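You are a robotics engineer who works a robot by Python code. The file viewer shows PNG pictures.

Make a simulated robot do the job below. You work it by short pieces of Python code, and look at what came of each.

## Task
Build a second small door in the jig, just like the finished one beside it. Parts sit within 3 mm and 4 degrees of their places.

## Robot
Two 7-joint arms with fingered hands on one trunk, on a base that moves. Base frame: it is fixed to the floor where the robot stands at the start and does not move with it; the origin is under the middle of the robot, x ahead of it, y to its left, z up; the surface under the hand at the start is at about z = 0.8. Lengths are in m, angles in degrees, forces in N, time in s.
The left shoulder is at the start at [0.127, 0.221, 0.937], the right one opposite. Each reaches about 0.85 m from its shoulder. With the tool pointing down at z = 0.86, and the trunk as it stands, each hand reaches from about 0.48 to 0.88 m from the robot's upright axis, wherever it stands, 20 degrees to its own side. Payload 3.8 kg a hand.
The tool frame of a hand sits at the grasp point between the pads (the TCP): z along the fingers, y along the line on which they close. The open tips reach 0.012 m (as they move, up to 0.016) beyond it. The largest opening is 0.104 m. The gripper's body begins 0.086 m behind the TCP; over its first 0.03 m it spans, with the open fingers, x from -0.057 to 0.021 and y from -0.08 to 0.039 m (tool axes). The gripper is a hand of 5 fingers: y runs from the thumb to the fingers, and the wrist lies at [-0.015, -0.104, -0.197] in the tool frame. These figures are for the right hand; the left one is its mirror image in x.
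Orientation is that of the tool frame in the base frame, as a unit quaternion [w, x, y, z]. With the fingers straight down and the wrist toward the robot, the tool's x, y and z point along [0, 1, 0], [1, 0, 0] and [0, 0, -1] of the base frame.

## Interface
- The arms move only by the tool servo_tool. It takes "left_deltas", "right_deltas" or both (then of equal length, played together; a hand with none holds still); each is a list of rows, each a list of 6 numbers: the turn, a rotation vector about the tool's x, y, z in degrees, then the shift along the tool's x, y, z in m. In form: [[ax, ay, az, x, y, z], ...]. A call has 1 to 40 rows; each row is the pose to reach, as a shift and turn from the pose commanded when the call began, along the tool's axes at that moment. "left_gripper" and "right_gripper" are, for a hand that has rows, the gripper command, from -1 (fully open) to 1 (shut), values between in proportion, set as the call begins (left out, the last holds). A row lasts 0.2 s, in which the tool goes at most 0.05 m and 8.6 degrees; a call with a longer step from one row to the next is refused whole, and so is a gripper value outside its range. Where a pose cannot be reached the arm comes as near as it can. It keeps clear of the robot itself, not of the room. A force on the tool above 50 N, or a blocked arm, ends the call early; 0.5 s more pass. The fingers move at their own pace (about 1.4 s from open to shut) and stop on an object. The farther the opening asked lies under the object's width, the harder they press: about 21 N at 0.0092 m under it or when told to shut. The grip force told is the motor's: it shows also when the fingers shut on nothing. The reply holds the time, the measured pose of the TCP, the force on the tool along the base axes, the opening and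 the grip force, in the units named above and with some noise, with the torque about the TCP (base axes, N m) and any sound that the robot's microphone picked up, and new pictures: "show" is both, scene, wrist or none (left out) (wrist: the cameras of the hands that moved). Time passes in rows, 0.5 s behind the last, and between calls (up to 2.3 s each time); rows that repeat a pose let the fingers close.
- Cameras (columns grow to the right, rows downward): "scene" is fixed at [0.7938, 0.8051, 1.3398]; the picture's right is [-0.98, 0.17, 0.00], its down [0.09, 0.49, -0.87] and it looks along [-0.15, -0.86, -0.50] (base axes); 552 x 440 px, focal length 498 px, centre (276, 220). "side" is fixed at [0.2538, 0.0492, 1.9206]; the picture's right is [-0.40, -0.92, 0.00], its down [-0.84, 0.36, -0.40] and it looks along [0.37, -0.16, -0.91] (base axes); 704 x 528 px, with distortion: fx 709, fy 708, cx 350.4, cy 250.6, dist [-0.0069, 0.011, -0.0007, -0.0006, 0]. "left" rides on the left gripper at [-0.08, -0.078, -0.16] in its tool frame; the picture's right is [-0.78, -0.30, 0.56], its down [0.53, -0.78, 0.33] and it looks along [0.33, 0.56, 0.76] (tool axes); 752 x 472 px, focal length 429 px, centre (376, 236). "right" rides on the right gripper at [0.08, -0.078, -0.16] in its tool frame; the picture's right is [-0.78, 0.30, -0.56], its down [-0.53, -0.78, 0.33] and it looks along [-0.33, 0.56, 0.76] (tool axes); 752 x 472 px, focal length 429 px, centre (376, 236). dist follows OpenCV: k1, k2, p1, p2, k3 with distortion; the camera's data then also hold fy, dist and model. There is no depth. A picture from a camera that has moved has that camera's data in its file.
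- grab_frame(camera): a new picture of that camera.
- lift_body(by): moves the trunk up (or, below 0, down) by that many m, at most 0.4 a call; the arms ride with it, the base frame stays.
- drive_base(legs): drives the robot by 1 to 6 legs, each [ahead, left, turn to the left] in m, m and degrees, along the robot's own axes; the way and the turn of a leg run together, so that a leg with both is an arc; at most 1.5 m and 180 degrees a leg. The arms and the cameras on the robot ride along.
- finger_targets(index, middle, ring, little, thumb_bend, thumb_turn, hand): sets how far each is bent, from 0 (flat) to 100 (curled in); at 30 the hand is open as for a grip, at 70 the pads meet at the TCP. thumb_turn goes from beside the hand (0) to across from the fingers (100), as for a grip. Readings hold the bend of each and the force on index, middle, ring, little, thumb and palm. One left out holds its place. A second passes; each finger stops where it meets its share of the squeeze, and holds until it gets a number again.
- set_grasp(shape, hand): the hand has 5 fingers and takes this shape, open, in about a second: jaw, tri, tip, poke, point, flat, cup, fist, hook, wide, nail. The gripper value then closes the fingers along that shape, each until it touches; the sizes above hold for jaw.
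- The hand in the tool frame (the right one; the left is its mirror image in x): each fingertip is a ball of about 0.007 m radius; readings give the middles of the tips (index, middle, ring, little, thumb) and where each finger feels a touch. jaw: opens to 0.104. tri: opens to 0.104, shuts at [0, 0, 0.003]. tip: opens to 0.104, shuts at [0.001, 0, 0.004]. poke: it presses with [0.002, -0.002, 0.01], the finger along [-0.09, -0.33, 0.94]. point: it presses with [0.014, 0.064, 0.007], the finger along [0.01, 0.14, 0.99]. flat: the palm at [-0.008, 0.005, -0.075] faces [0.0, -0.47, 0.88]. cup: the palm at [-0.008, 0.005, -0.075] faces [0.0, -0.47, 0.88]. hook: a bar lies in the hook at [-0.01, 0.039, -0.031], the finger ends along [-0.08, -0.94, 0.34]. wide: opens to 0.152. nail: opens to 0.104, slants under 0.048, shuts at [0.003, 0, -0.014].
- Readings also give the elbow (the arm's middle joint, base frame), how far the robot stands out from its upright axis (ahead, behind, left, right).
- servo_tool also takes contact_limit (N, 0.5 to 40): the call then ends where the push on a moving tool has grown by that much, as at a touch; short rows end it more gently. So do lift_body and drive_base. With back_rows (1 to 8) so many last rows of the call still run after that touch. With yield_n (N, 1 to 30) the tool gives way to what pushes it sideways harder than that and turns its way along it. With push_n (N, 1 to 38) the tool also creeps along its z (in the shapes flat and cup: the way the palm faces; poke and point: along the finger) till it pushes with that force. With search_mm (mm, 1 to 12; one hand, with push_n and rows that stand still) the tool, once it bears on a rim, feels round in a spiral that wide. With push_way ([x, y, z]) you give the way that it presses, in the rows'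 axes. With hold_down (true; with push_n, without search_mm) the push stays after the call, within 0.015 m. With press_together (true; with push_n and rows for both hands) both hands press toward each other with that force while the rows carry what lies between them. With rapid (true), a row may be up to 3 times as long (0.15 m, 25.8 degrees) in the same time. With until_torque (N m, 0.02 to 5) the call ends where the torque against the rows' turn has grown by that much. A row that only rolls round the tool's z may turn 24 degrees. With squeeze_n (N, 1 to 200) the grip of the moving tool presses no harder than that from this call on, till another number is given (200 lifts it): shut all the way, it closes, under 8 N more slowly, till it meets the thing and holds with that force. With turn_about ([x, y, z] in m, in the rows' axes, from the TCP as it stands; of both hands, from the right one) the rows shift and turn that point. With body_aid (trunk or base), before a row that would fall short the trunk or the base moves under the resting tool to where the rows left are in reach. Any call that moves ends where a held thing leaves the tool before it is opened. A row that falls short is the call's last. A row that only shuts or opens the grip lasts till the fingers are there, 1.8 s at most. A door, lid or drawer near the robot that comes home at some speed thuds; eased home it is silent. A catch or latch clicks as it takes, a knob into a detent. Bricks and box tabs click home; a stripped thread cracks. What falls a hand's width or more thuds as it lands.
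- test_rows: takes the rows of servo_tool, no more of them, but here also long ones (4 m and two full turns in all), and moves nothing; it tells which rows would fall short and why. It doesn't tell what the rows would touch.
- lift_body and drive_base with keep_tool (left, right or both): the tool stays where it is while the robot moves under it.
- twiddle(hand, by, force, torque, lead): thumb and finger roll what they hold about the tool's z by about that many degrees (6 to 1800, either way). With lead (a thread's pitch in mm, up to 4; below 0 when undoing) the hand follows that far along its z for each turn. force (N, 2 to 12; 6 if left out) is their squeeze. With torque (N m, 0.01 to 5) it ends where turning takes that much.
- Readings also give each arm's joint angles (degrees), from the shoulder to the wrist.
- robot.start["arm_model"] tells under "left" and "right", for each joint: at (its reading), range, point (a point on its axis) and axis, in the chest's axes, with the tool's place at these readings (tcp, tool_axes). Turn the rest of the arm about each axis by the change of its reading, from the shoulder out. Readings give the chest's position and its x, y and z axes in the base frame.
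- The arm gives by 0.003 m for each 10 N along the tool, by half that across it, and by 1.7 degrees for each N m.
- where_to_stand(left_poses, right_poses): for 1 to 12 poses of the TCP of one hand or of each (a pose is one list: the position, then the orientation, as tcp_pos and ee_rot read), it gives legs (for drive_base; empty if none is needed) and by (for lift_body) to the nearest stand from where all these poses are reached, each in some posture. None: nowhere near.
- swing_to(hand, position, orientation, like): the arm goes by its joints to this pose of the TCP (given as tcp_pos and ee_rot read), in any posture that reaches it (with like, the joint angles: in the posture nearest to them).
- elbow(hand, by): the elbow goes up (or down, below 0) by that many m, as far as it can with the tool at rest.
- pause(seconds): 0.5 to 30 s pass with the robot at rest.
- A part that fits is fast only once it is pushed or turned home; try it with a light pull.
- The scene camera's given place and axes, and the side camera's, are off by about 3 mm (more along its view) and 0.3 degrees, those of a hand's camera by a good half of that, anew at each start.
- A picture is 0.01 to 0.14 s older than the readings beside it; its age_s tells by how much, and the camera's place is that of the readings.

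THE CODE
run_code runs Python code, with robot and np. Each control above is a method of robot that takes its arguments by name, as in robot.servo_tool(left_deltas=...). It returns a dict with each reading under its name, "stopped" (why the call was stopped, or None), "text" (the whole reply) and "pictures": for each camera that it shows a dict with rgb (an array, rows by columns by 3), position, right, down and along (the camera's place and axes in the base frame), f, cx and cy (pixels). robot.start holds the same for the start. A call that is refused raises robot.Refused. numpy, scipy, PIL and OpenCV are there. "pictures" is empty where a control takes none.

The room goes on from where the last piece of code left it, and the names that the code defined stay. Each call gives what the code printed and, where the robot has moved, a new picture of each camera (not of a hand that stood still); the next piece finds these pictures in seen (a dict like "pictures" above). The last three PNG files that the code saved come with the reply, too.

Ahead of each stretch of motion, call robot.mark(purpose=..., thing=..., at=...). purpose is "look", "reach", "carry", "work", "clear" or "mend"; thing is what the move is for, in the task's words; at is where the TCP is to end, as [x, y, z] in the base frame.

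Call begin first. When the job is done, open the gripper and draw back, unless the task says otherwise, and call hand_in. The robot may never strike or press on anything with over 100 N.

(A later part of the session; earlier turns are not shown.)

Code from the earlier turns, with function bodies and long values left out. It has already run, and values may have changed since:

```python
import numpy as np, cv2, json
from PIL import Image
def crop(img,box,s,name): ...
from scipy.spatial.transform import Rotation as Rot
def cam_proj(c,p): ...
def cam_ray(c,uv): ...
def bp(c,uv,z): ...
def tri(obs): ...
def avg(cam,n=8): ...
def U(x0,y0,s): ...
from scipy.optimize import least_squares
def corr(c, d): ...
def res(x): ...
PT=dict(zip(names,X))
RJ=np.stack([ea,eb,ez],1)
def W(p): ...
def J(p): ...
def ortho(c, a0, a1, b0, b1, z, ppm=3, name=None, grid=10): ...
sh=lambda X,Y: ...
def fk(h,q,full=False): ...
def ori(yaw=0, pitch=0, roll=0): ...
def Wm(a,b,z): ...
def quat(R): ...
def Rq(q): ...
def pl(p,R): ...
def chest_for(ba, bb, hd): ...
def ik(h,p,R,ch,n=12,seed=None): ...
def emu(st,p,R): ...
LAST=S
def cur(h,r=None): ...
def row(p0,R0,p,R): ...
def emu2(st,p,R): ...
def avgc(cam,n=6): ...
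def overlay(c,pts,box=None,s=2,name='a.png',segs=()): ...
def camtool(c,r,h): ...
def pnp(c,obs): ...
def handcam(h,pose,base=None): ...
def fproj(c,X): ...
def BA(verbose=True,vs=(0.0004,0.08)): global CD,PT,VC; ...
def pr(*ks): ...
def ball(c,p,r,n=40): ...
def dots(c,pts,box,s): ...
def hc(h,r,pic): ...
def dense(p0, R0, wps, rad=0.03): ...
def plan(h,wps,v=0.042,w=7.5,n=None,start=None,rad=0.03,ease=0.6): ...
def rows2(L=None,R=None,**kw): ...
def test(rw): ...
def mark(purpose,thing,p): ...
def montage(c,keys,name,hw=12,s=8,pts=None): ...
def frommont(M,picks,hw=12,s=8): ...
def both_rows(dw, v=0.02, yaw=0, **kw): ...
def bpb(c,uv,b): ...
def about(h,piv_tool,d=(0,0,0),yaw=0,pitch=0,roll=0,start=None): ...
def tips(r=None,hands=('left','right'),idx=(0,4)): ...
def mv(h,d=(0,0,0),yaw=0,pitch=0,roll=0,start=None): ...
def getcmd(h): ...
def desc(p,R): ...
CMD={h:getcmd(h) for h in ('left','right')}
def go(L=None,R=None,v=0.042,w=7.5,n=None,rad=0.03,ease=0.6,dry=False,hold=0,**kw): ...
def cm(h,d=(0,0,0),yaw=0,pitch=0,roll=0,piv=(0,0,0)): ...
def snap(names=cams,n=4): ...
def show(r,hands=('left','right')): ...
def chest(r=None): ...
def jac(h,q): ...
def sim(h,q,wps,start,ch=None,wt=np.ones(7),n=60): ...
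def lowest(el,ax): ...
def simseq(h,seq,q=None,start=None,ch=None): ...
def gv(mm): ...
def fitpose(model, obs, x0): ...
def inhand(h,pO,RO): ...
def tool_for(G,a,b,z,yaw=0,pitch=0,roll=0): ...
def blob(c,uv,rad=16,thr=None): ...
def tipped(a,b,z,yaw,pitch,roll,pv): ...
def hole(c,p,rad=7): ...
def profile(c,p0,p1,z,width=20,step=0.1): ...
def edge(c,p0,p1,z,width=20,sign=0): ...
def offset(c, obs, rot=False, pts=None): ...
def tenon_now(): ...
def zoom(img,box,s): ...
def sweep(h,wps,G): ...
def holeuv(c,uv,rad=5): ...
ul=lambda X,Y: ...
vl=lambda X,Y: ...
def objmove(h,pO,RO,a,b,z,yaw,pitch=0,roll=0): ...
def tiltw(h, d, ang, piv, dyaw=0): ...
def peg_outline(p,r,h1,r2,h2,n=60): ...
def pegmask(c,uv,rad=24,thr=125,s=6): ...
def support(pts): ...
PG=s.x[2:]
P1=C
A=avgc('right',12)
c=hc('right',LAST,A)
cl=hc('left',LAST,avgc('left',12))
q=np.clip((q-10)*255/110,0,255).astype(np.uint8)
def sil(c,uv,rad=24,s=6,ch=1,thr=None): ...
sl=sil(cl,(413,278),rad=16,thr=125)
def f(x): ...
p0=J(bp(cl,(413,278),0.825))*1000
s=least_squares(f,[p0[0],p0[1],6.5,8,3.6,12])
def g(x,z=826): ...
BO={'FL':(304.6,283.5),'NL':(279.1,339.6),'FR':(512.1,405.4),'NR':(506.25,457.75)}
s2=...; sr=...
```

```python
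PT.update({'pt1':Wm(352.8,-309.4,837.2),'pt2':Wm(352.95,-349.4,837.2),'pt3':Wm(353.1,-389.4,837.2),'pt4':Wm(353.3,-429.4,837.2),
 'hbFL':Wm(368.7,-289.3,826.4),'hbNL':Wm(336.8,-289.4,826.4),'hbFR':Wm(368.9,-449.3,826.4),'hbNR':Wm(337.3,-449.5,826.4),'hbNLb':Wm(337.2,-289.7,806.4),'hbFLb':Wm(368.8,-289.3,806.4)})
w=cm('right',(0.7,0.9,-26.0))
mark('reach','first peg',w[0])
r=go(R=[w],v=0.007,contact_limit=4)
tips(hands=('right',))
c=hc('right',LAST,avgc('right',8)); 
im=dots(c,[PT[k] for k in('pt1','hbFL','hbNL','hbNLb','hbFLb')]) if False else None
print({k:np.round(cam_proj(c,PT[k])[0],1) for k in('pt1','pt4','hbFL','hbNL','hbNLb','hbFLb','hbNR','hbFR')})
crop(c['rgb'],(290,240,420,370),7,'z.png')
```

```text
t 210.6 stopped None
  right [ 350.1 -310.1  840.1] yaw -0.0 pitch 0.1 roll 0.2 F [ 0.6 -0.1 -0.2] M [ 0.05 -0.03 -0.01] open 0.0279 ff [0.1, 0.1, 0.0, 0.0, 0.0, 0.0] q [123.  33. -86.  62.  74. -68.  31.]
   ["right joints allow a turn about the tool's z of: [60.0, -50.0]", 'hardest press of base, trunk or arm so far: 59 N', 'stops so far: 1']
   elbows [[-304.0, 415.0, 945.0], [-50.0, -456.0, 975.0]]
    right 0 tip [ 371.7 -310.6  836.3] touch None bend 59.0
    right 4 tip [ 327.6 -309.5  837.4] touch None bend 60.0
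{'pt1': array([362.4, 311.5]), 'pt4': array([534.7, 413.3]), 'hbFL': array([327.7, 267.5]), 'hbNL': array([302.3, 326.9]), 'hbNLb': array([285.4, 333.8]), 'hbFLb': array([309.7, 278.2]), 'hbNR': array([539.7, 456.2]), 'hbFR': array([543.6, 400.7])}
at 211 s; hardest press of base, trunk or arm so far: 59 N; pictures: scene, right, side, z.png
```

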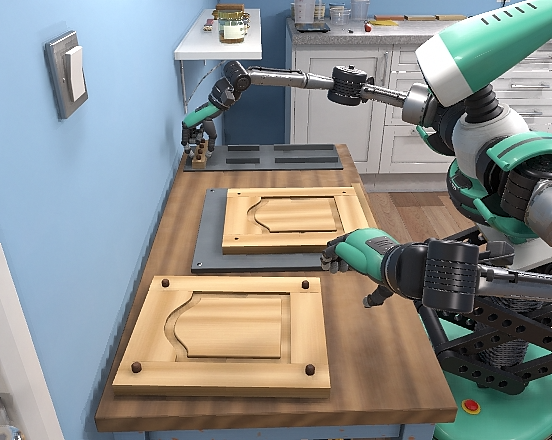

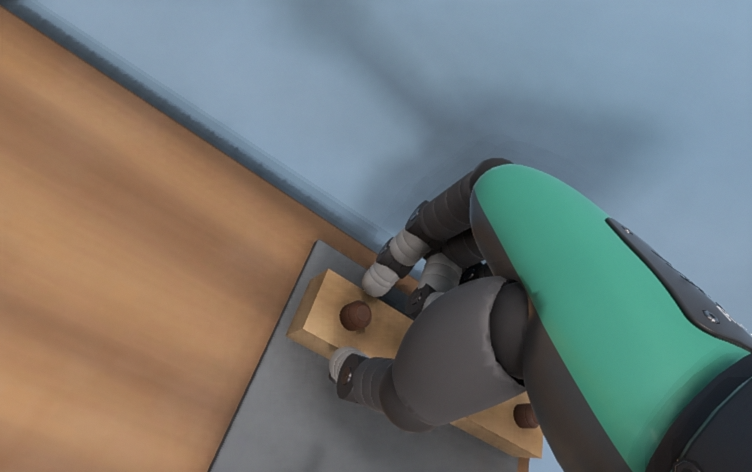

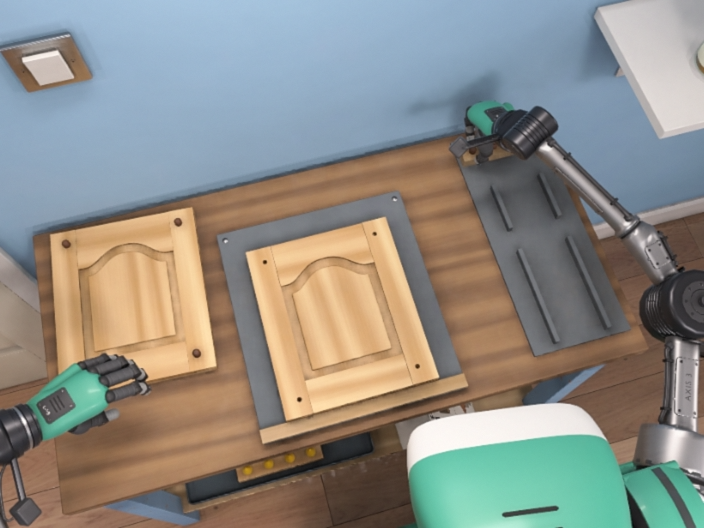

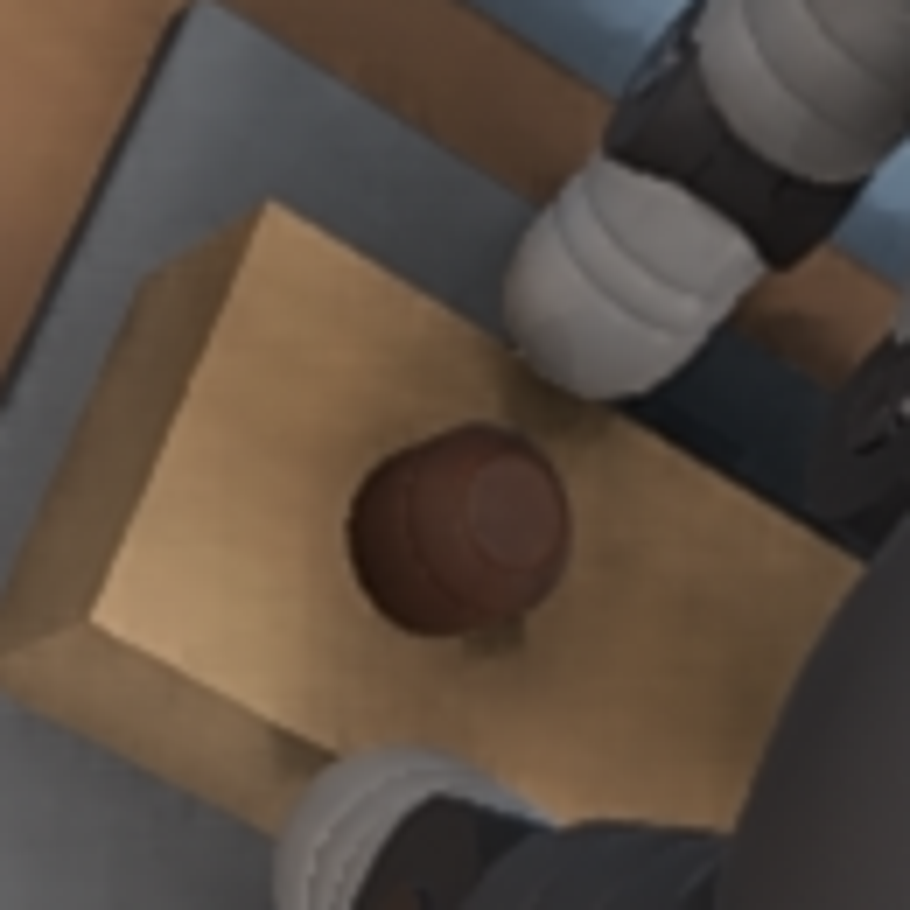

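```python
crop(c['rgb'],(480,385,570,472),8,'z2.png')
ob={'pt1':(363.7,313.1),'hbFL':(328.4,268.3),'hbNL':(302.9,328.1),'hbFLb':(310.3,279.4)}
x,c2=offset(c,ob)
print(desc(*CMD['right']),desc(*getcmd('right')))
```

```text
offset [ 0.89  0.16 -1.24 -0.   -0.01  0.01] res [-0.2 -0.3  0.1  0.2  0.1  0.3  0.  -0.2]
[ 350.7 -309.6  840. ] yaw -0.00 pitch -0.00 roll 0.00 [ 350.6 -309.6  839.9] yaw -0.01 pitch -0.02 roll 0.00
at 211 s; hardest press of base, trunk or arm so far: 59 N; pictures: scene, side, z2.png
```

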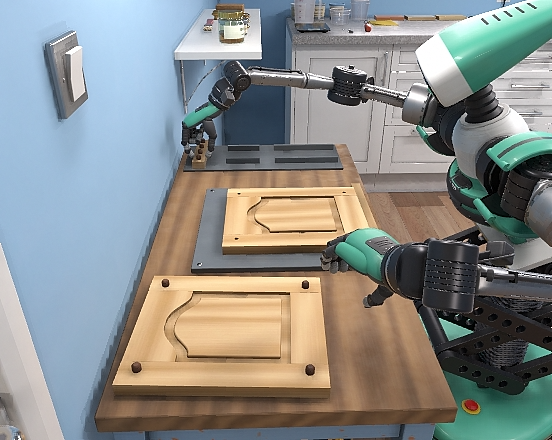

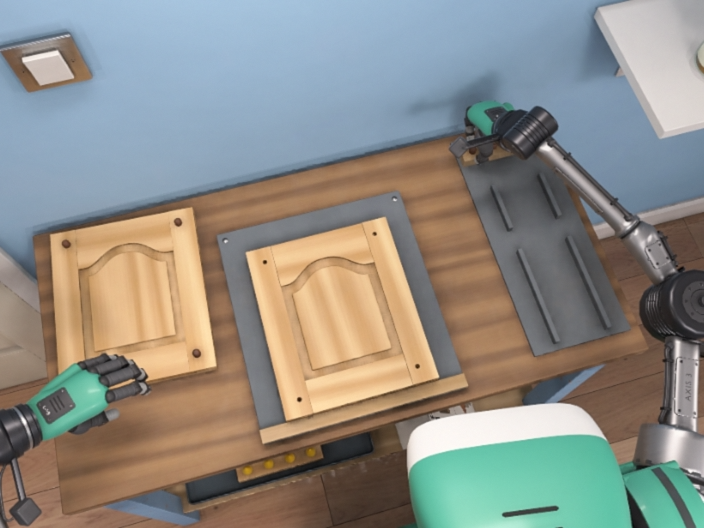

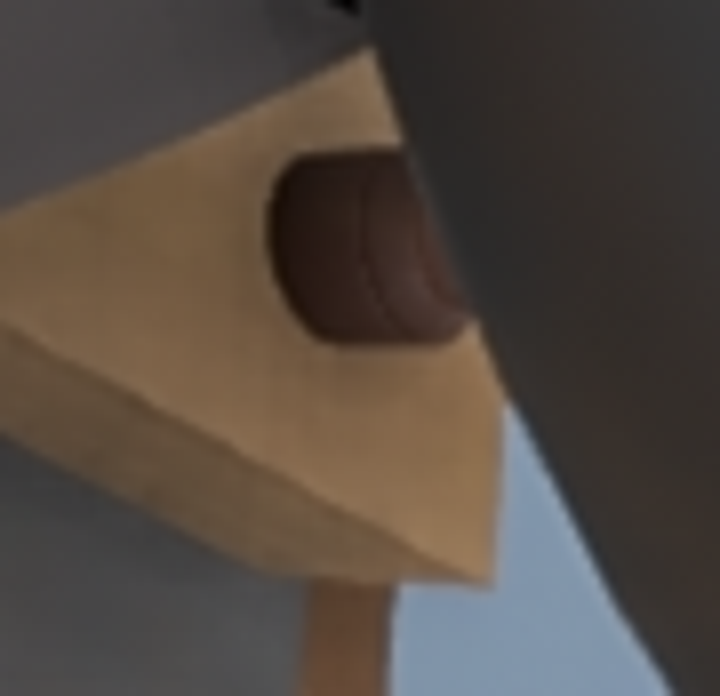

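```python
ob['hbNR']=(541.6,458.25); x,c2=offset(c,ob)
w=cm('right',(2.2,0.4,-1.7))
r=go(R=[w],n=1)
tips(hands=('right',))
c=hc('right',LAST,avgc('right',6)); Cpre=c
crop(c['rgb'],(290,240,420,370),7,'z.png')
print({k:np.round(cam_proj(c,PT[k])[0],1) for k in('pt1','hbFL','hbNL','hbFLb','hbNR')})
```

```text
offset [ 0.89  0.16 -1.25 -0.   -0.02  0.02] res [-0.2 -0.3  0.1  0.2  0.1  0.3  0.  -0.2  0.  -0. ]
t 211.1 stopped None
  right [ 352.6 -308.9  837.3] yaw -0.0 pitch -0.0 roll 0.2 F [-1.5  0.1 -0.4] M [0.02 0.02 0.01] open 0.0279 ff [0.1, 0.0, 0.1, 0.1, 0.0, 0.0] q [123.  32. -86.  61.  74. -68.  31.]
   ["right joints allow a turn about the tool's z of: [60.0, -50.0]", 'hardest press of base, trunk or arm so far: 59 N', 'stops so far: 1']
   elbows [[-304.0, 415.0, 945.0], [-50.0, -454.0, 977.0]]
    right 0 tip [ 374.2 -309.4  833.5] touch None bend 59.0
    right 4 tip [ 330.1 -308.3  834.6] touch None bend 60.0
{'pt1': array([366.2, 316.3]), 'hbFL': array([330.8, 271.3]), 'hbNL': array([305.2, 332.1]), 'hbFLb': array([312.3, 281.8]), 'hbNR': array([544.7, 461.9])}
at 211 s; hardest press of base, trunk or arm so far: 59 N; pictures: scene, side, z.png
```

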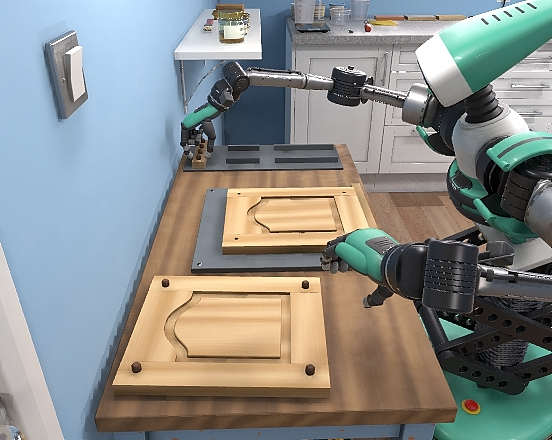

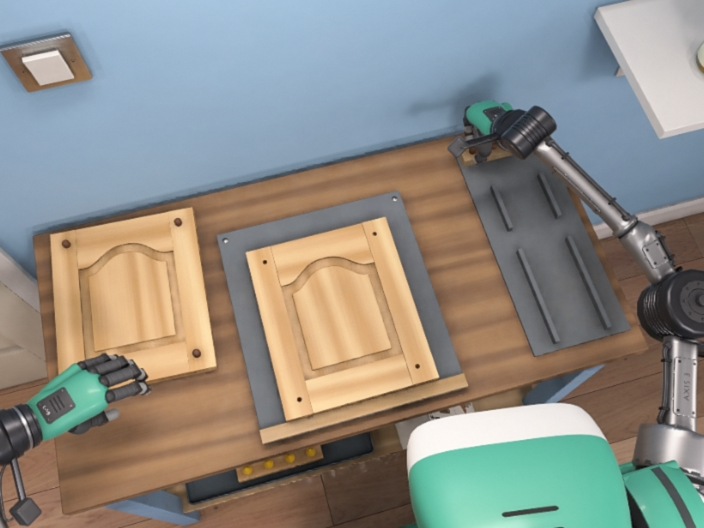

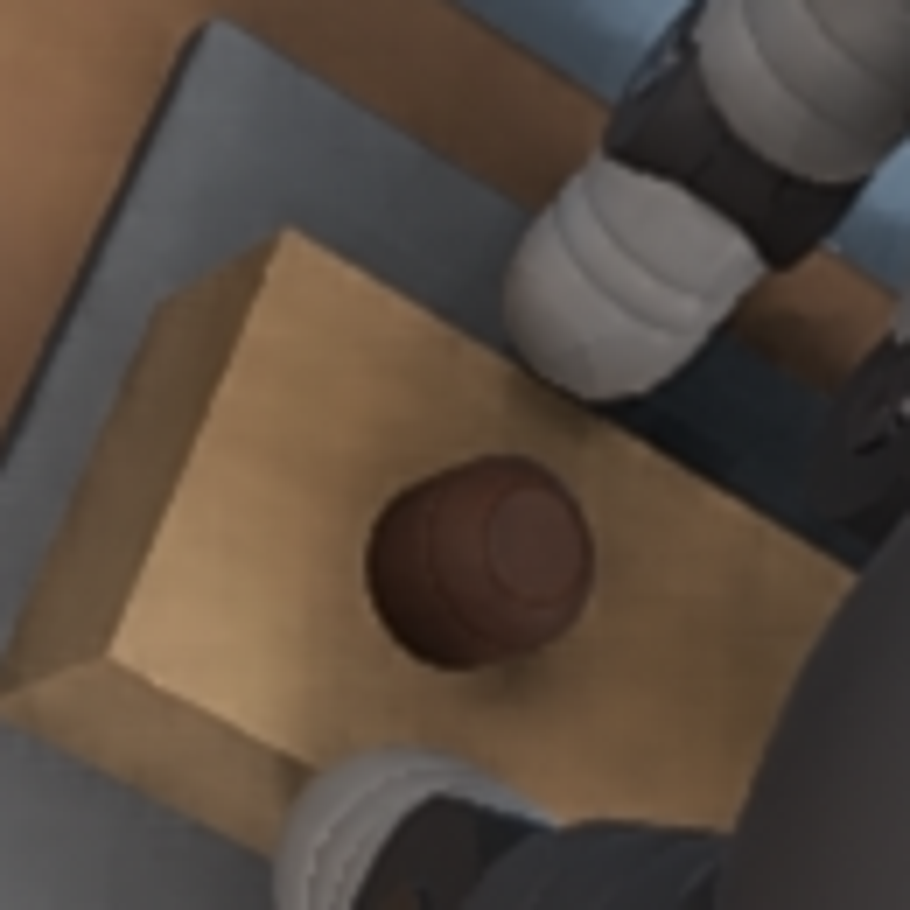

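```python
x,c2=offset(c,{'pt1':(366.3,317.9),'hbFL':(331.0,272.3),'hbNL':(305.1,333.7),'hbFLb':(312.6,283.3)})
p,R=cur('right'); print('peg top in tool frame',np.round(R.T@(PT['pt1']-(p+RJ@x[:3]/1000))*1000,1))
r=robot.servo_tool(right_deltas=[[0,0,0,0,0,0]],right_gripper=1,squeeze_n=10); show(r,['right'])
tips(hands=('right',)); print(r['right_fingertips'],r['right_touch'])
c=hc('right',LAST,avgc('right',6)); Cg=c
crop(c['rgb'],(290,240,420,370),7,'z.png')
```

```text
offset [ 0.77  0.16 -0.39  0.02  0.    0.02] res [ 0.1 -0.1 -0.   0.3  0.1 -0.  -0.2 -0.2]
peg top in tool frame [-0.7 -0.6 -0.3]
t 212.4 stopped None
  right [ 352.4 -309.   837.8] yaw -0.0 pitch 0.1 roll 0.2 F [-0.1 -0.1  0.4] M [-0.03  0.03  0.  ] open 0.0114 ff [6.0, 0.0, 0.0, 0.0, 5.4, 0.0] q [123.  32. -86.  61.  74. -68.  31.]
   ["right joints allow a turn about the tool's z of: [60.0, -50.0]", 'hardest press of base, trunk or arm so far: 59 N', 'stops so far: 1']
   elbows [[-304.0, 415.0, 945.0], [-50.0, -454.0, 977.0]]
    right 0 tip [ 365.1 -308.5  834.2] touch [ 361.6 -308.8  832.5] bend 65.0
    right 4 tip [ 341.1 -308.3  834.7] touch [ 347.3 -308.2  833.4] bend 67.0
[[0.0005, 0.0127, 0.0036], [-0.009, -0.0045, -0.0496], [-0.0251, -0.0076, -0.0577], [-0.0364, -0.0081, -0.0639], [0.0007, -0.0113, 0.0031]] [[0.0002, 0.0092, 0.0053], None, None, None, [0.0008, -0.0051, 0.0044]]
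at 212 s; hardest press of base, trunk or arm so far: 59 N; pictures: scene, right, side, z.png
```

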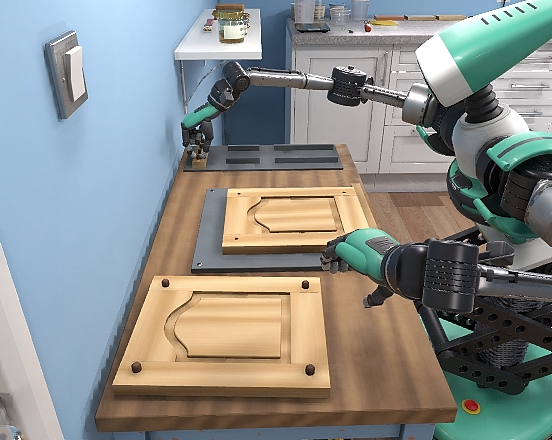

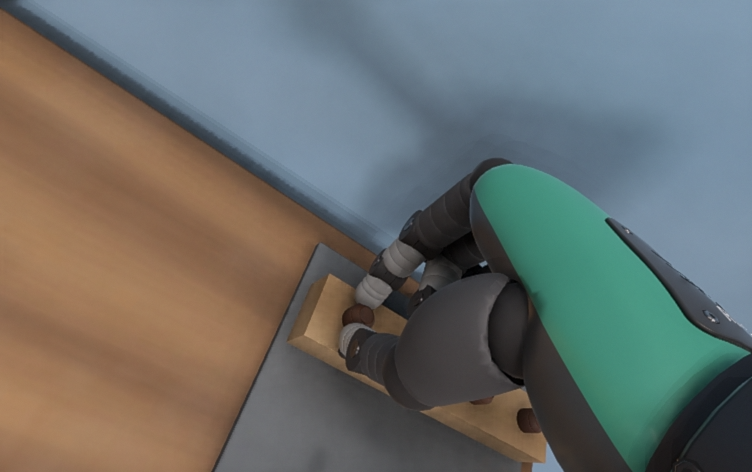

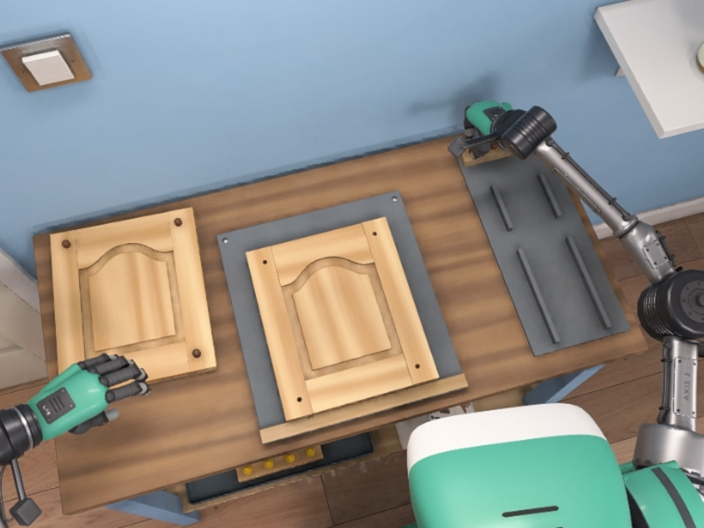

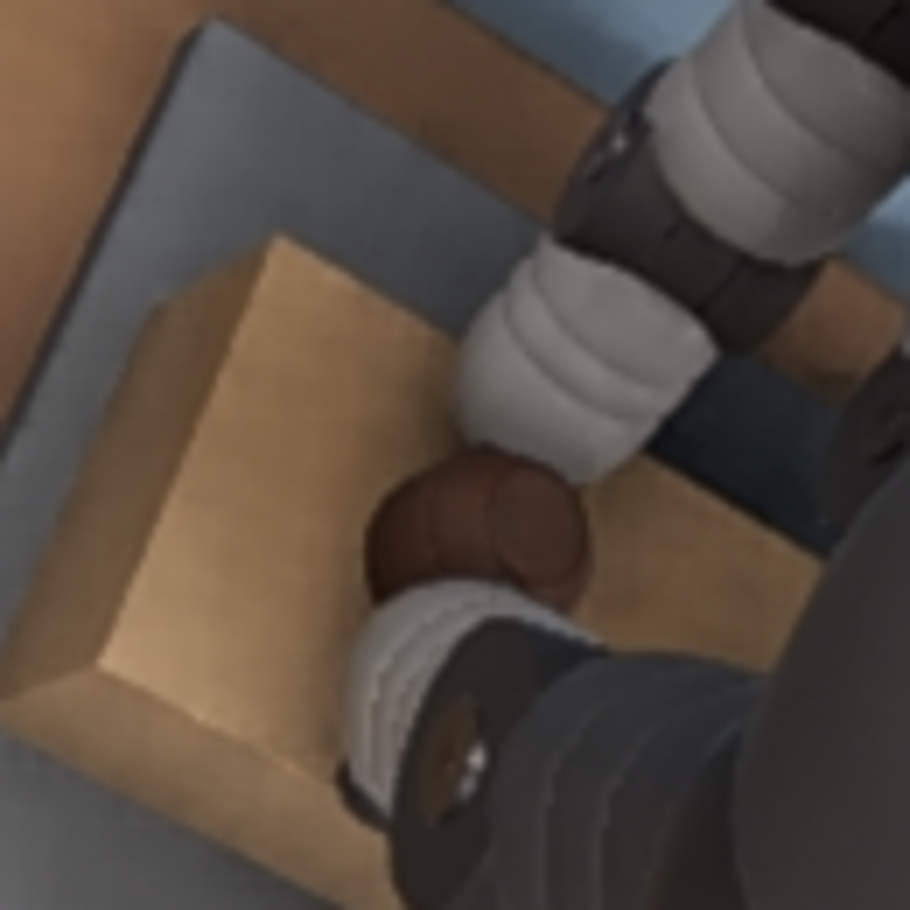

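```python
a=Cpre['rgb'][230:472,270:570].astype(int); b=Cg['rgb'][230:472,270:570].astype(int)
d=np.clip(128+3*(b-a),0,255).astype(np.uint8)
Image.fromarray(d).resize((1200,968),Image.BICUBIC).save('z.png')
crop(Cg['rgb'],(270,230,570,472),4,'z2.png'); crop(Cpre['rgb'],(270,230,570,472),4,'z3.png')
```

```text
at 212 s; hardest press of base, trunk or arm so far: 59 N; pictures: z.png, z2.png, z3.png
```

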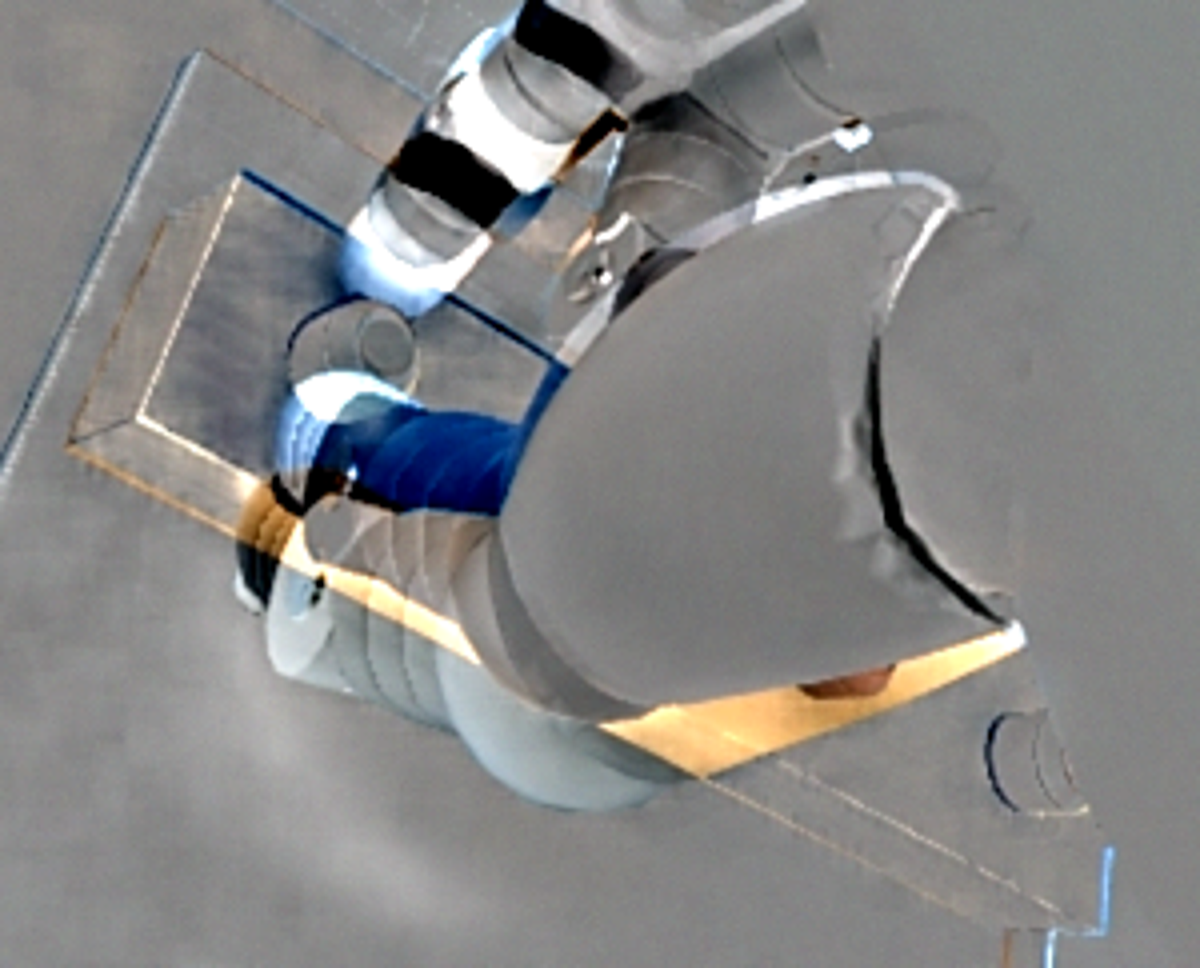

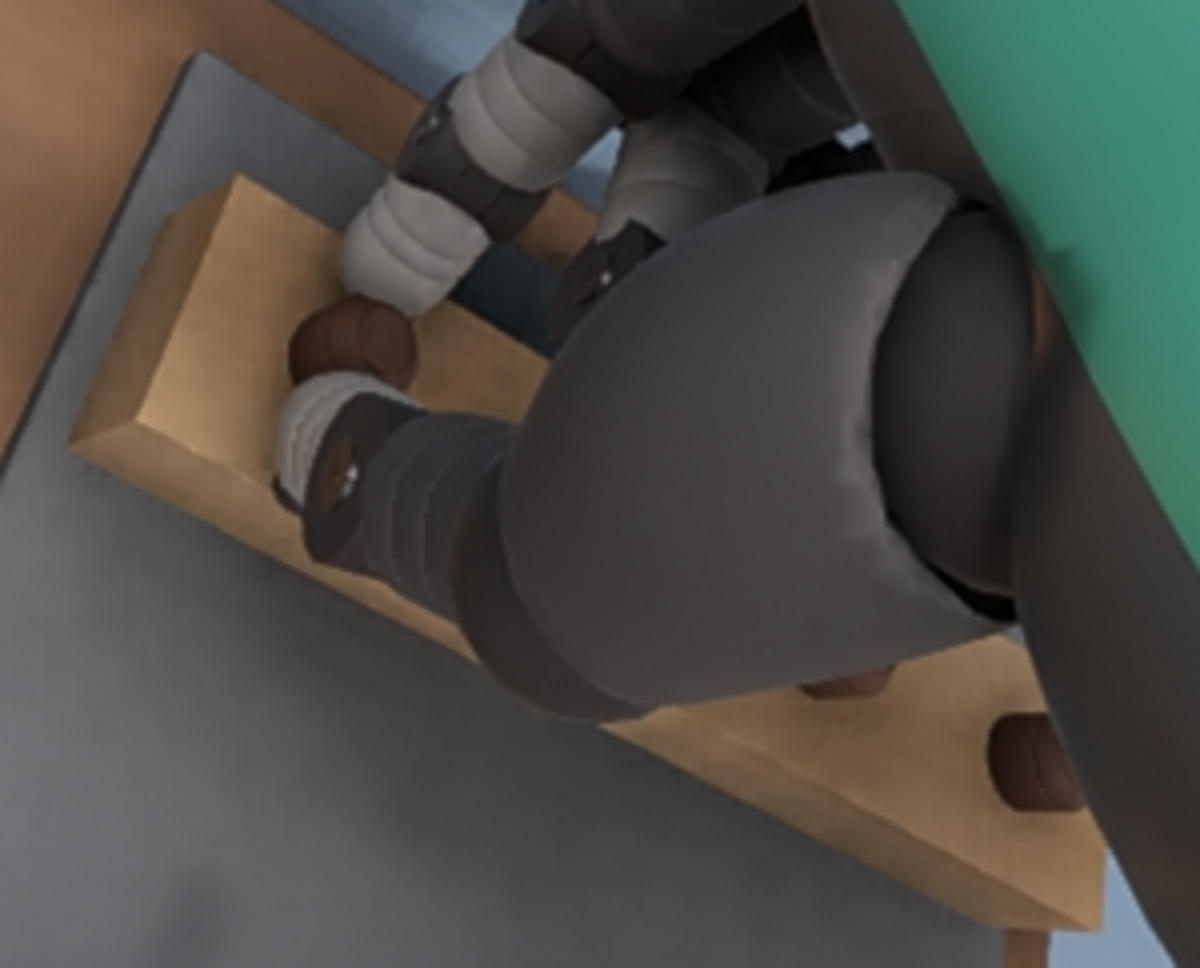

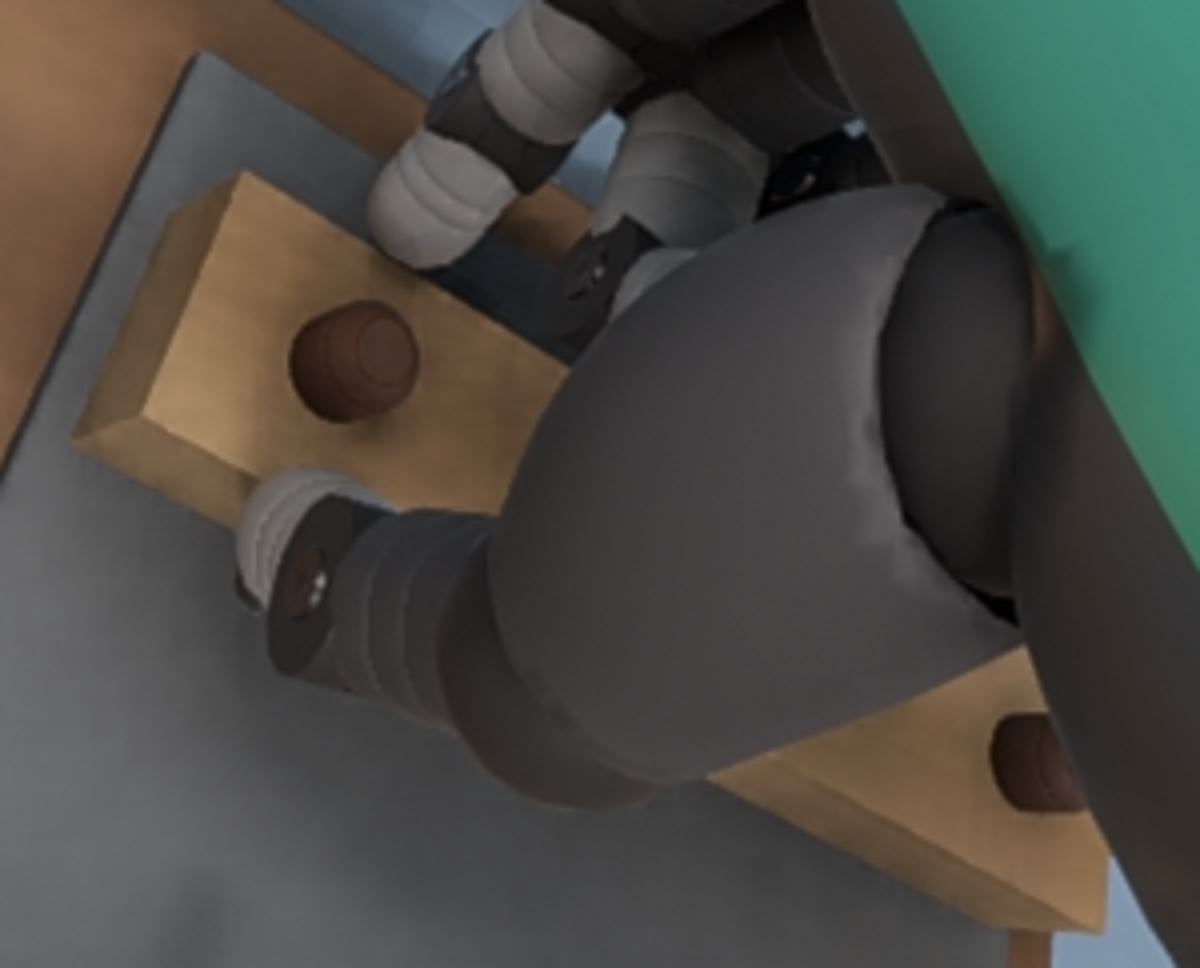

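```python
CMD['right']=getcmd('right')
mark('carry','first peg',Wm(239.2,-94.7,842))
r=go(R=[cm('right',(0,0,10))],n=3)
tips(hands=('right',)); print(r['right_fingertips'],r['right_touch'])
c=hc('right',LAST,avgc('right',6)); Cg2=c
crop(c['rgb'],(270,240,420,390),6,'z.png')
print({k:np.round(cam_proj(c,PT[k])[0],1) for k in('pt1','hbFL','hbNL','hbFLb','hbNLb','hbNR')})
```

```text
t 213.5 stopped None
  right [ 352.6 -308.8  849.2] yaw -0.0 pitch -0.0 roll 0.2 F [-1.2  1.1  0.3] M [-0.01 -0.01  0.01] open 0.0084 ff [7.3, 0.0, 0.0, 0.1, 7.4, 0.0] q [124.  32. -86.  60.  74. -69.  30.]
   ["right joints allow a turn about the tool's z of: [60.0, -50.0]", 'hardest press of base, trunk or arm so far: 59 N', 'stops so far: 1']
   elbows [[-304.0, 415.0, 945.0], [-50.0, -453.0, 978.0]]
    right 0 tip [ 365.  -307.4  845.3] touch [ 358.8 -308.2  844.5] bend 66.0
    right 4 tip [ 343.6 -306.7  846.1] touch [ 348.9 -308.   844.6] bend 68.0
[[0.0014, 0.0124, 0.0039], [-0.0081, -0.0024, -0.0586], [-0.0247, -0.0052, -0.0647], [-0.0364, -0.0079, -0.0697], [0.0021, -0.009, 0.0031]] [[0.0006, 0.0062, 0.0047], None, None, None, [0.0008, -0.0037, 0.0046]]
{'pt1': array([352.8, 321.2]), 'hbFL': array([319.6, 277.9]), 'hbNL': array([294.2, 336.5]), 'hbFLb': array([302.6, 287.6]), 'hbNLb': array([278.4, 342.4]), 'hbNR': array([527.3, 460.6])}
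at 214 s; hardest press of base, trunk or arm so far: 59 N; pictures: scene, right, side, z.png
```

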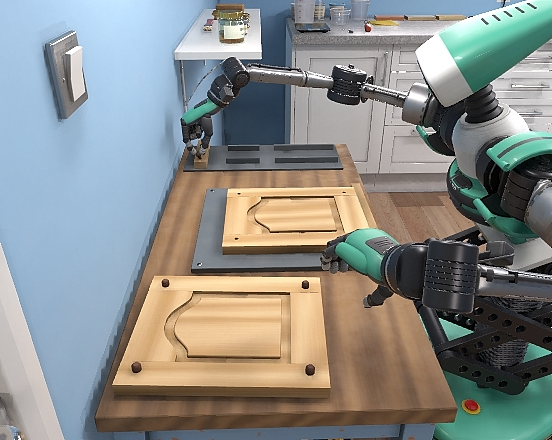

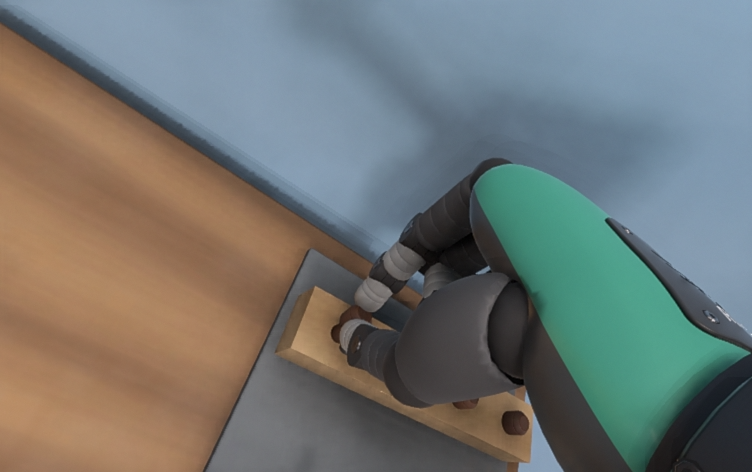

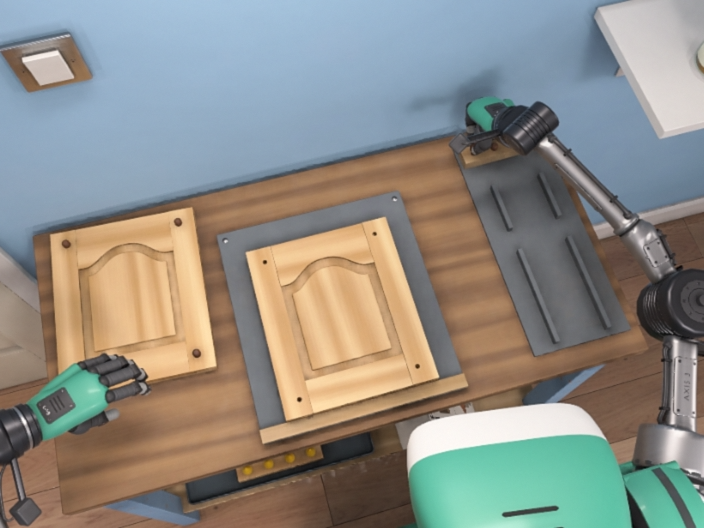

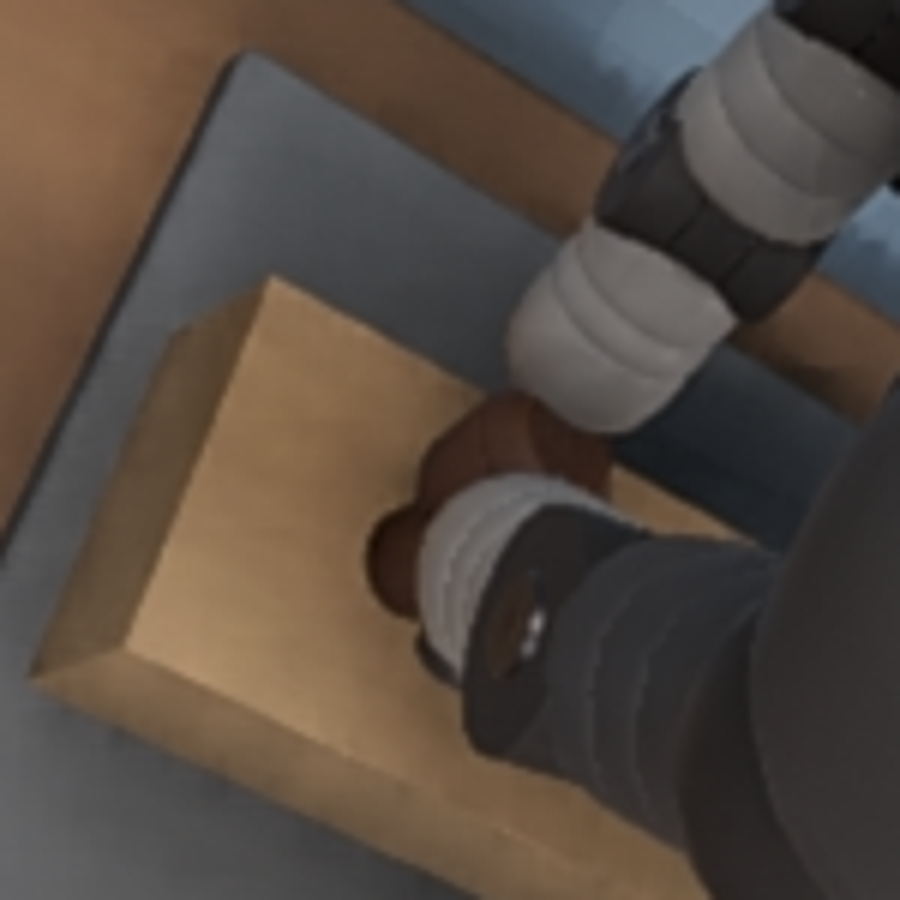

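```python
c=hc('right',LAST,avgc('right',14)); Cg2=c
q=c['rgb'][292:356,320:384].astype(float)
q=np.clip((q-20)*255/110,0,255).astype(np.uint8)
Image.fromarray(q).resize((960,960),Image.BICUBIC).save('z.png')
cl=hc('left',LAST,avgc('left',12)); crop(cl['rgb'],(335,30,415,110),11,'z2.png')
cs=snap(('scene',),12)['scene']; crop(cs['rgb'],(175,125,225,175),18,'z3.png')
for k,uv in {'hbFL':(315.3,285.7),'hbNL':(290.8,347.8)}.items(): print(k,np.round(J(bp(c,uv,0.8264))*1000,1))
```

```text
hbFL [ 363.9 -288.9  826.4]
hbNL [ 331.5 -290.1  826.4]
at 214 s; hardest press of base, trunk or arm so far: 59 N; pictures: z.png, z2.png, z3.png
```

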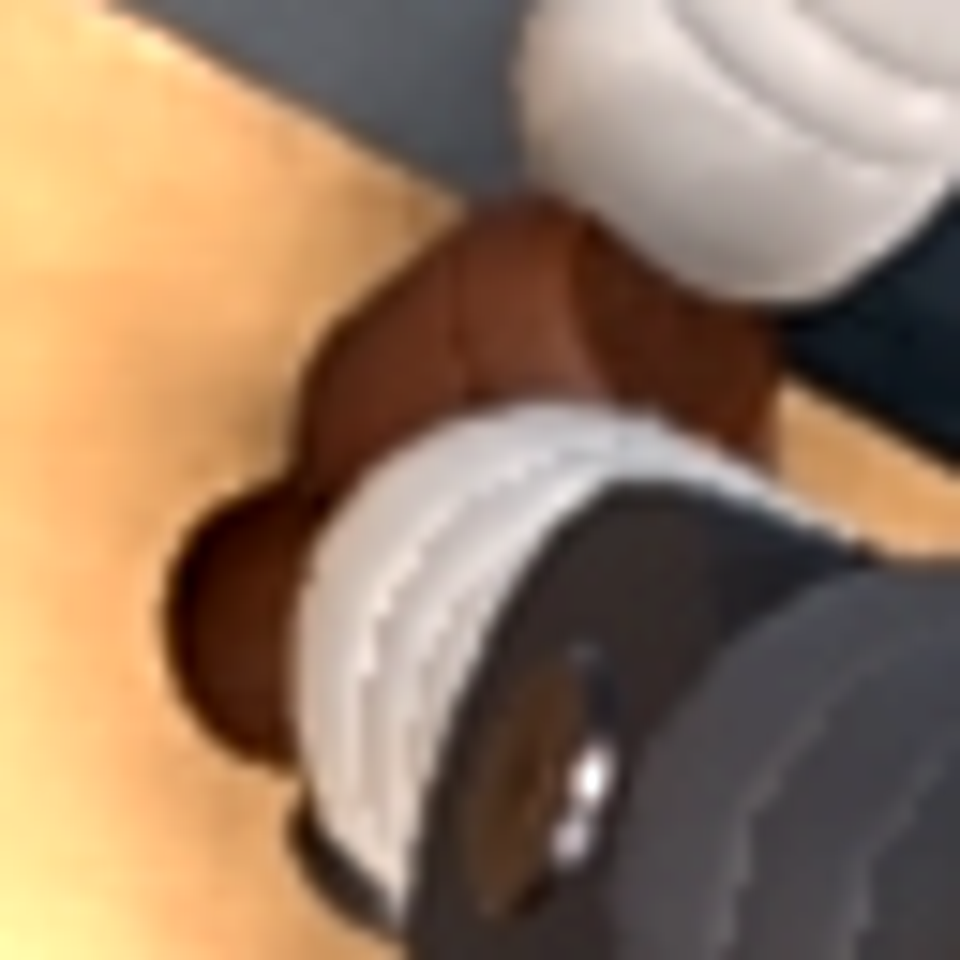

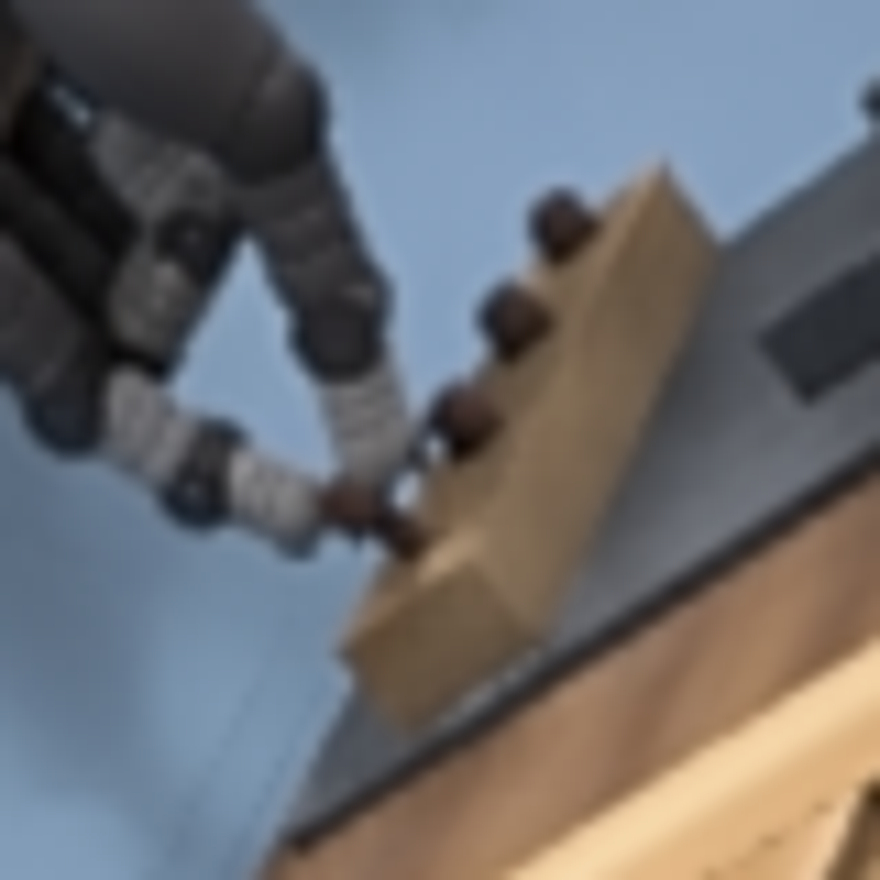

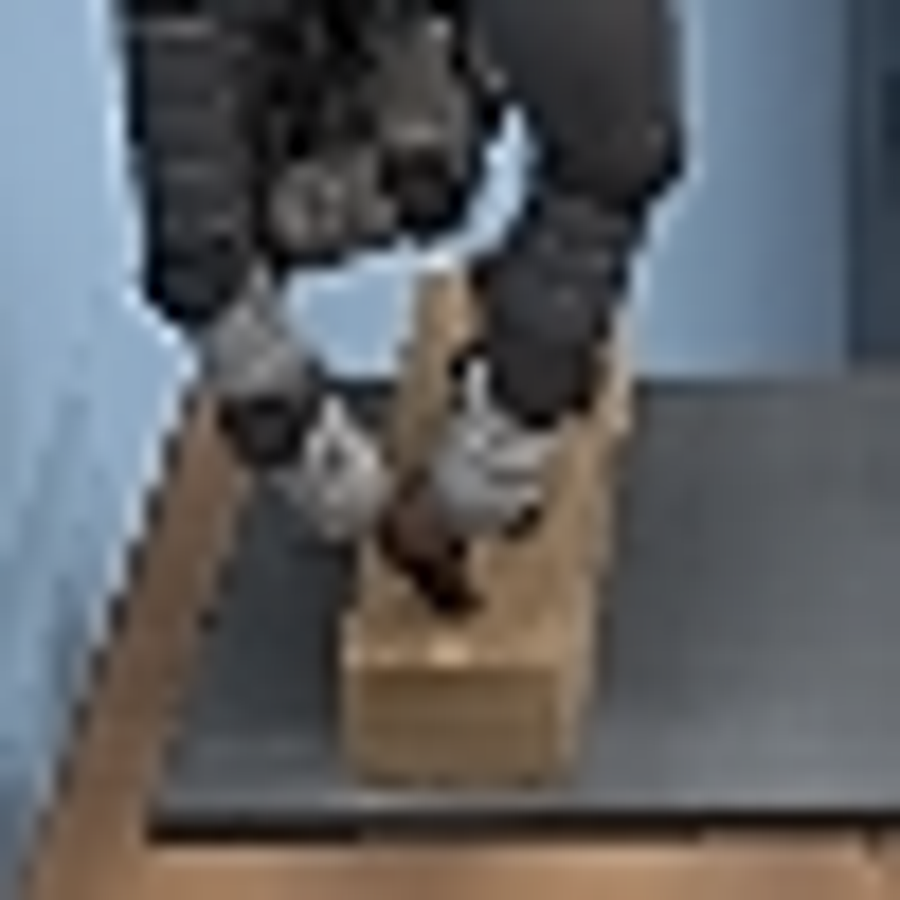

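```python
def pegR(tp,tr):  # tp: top leans to +a ; tr: top leans to +b
    return RJ@Rot.from_euler('y',tp,degrees=True).as_matrix()@Rot.from_euler('x',-tr,degrees=True).as_matrix()
def ring(p,Rp,r,h,n=180):
    t=np.linspace(0,2*np.pi,n,endpoint=False); return p+(np.stack([r*np.cos(t),r*np.sin(t),np.full(n,h)],1)/1000)@Rp.T
def dcurve(uvs,pts):
    return np.array([np.min(np.linalg.norm(uvs-p,axis=1)) for p in pts])
Z=lambda L:np.array(L)/15+[320,292]
base=Z([(298,450),(303,390),(320,345)]); edge_=Z([(455,250),(456,320),(470,395)]); top=Z([(580,235),(574,290),(590,350),(610,390)])
silp=Z([(298,450),(303,390),(335,325),(400,272),(460,222),(540,195),(780,340),(778,440)])
hol=Z([(165,620),(190,530),(240,490),(190,710),(240,755),(290,770)])
def hull_d(P,pts):
    h=cv2.convexHull(P.astype(np.float32)); return np.array([cv2.pointPolygonTest(h,(float(u),float(v)),True) for u,v in pts])
def f(x):
    p=Wm(*x[:3]); Rp=pegR(x[3],x[4])
    r0,r1,r2=[cam_proj(c,ring(p,Rp,r,h)) for r,h in((6.4,0),(6.4,7.5),(3.65,11))]
    ax=Rp[:,2]; ph=p+ax*(0.8264-p[2])/ax[2]
    return np.r_[dcurve(r0,base),dcurve(r1,edge_),dcurve(r2,top),hull_d(np.r_[r0,r1,r2],silp),(J(ph)[:2]*1000-[348.4,-309.5])/0.8]
s=least_squares(f,[352,-309.5,837,15,0],diff_step=None,x_scale=[1,1,1,3,3],jac='3-point',method='trf') 
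from scipy.optimize import minimize
s=minimize(lambda x:(f(x)**2).sum(),[352,-309.5,837,15,0],method='Nelder-Mead',options=dict(xatol=0.01,fatol=1e-3,initial_simplex=np.array([352,-309.5,837,15,0])+np.r_[np.zeros((1,5)),np.diag([1,1,1,4,4])]))
print(np.round(s.x,1),np.round(f(s.x),1))
hp=np.array([J(bp(c,u,0.8264))*1000 for u in hol])[:,:2]
sc=least_squares(lambda x:np.linalg.norm(hp-x[:2],axis=1)-x[2],[348,-309,4.5]); print('hole',np.round(sc.x,2))
p=Wm(*s.x[:3]); Rp=pegR(*s.x[3:]); pt,Rt=cur('right')
for i in (0,4): print(i,'tip in peg frame',np.round(Rp.T@(pt+Rt@np.array(LAST['right_fingertips'][i])-p)*1000,1),'touch',np.round(Rp.T@(pt+Rt@np.array(LAST['right_touch'][i])-p)*1000,1))
```

```text
[ 351.5 -309.4  836.6   16.7    0.4] [ 0.3  0.1  0.1  0.2  1.1  0.9  1.   0.4  0.4  0.7 -0.2 -0.  -0.1 -0.1 -0.3  0.5 -0.6 -0.1 -0.   0. ]
hole [ 348.48 -309.89    4.61]
0 tip in peg frame [10.5  2.  12.2] touch [4.7 1.2 9.7]
4 tip in peg frame [-10.3   2.7   6.8] touch [-4.8  1.4  6.9]
at 214 s; hardest press of base, trunk or arm so far: 59 N; pictures: none, as the robot has not moved
```

```python
g=robot.grab_frame(camera='right'); print({k:v for k,v in g.items() if k not in('pictures','text')}); print(g['text'][:1500])
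d=np.clip(128+4*(g['pictures']['right']['rgb'].astype(int)-seen['right']['rgb'].astype(int)),0,255).astype(np.uint8)[250:400,280:460]
Image.fromarray(d).resize((900,750),Image.BICUBIC).save('z.png')
```

```text
{'stopped': None, 'taken': ''}
taken
at 214 s; hardest press of base, trunk or arm so far: 59 N; pictures: z.png
```

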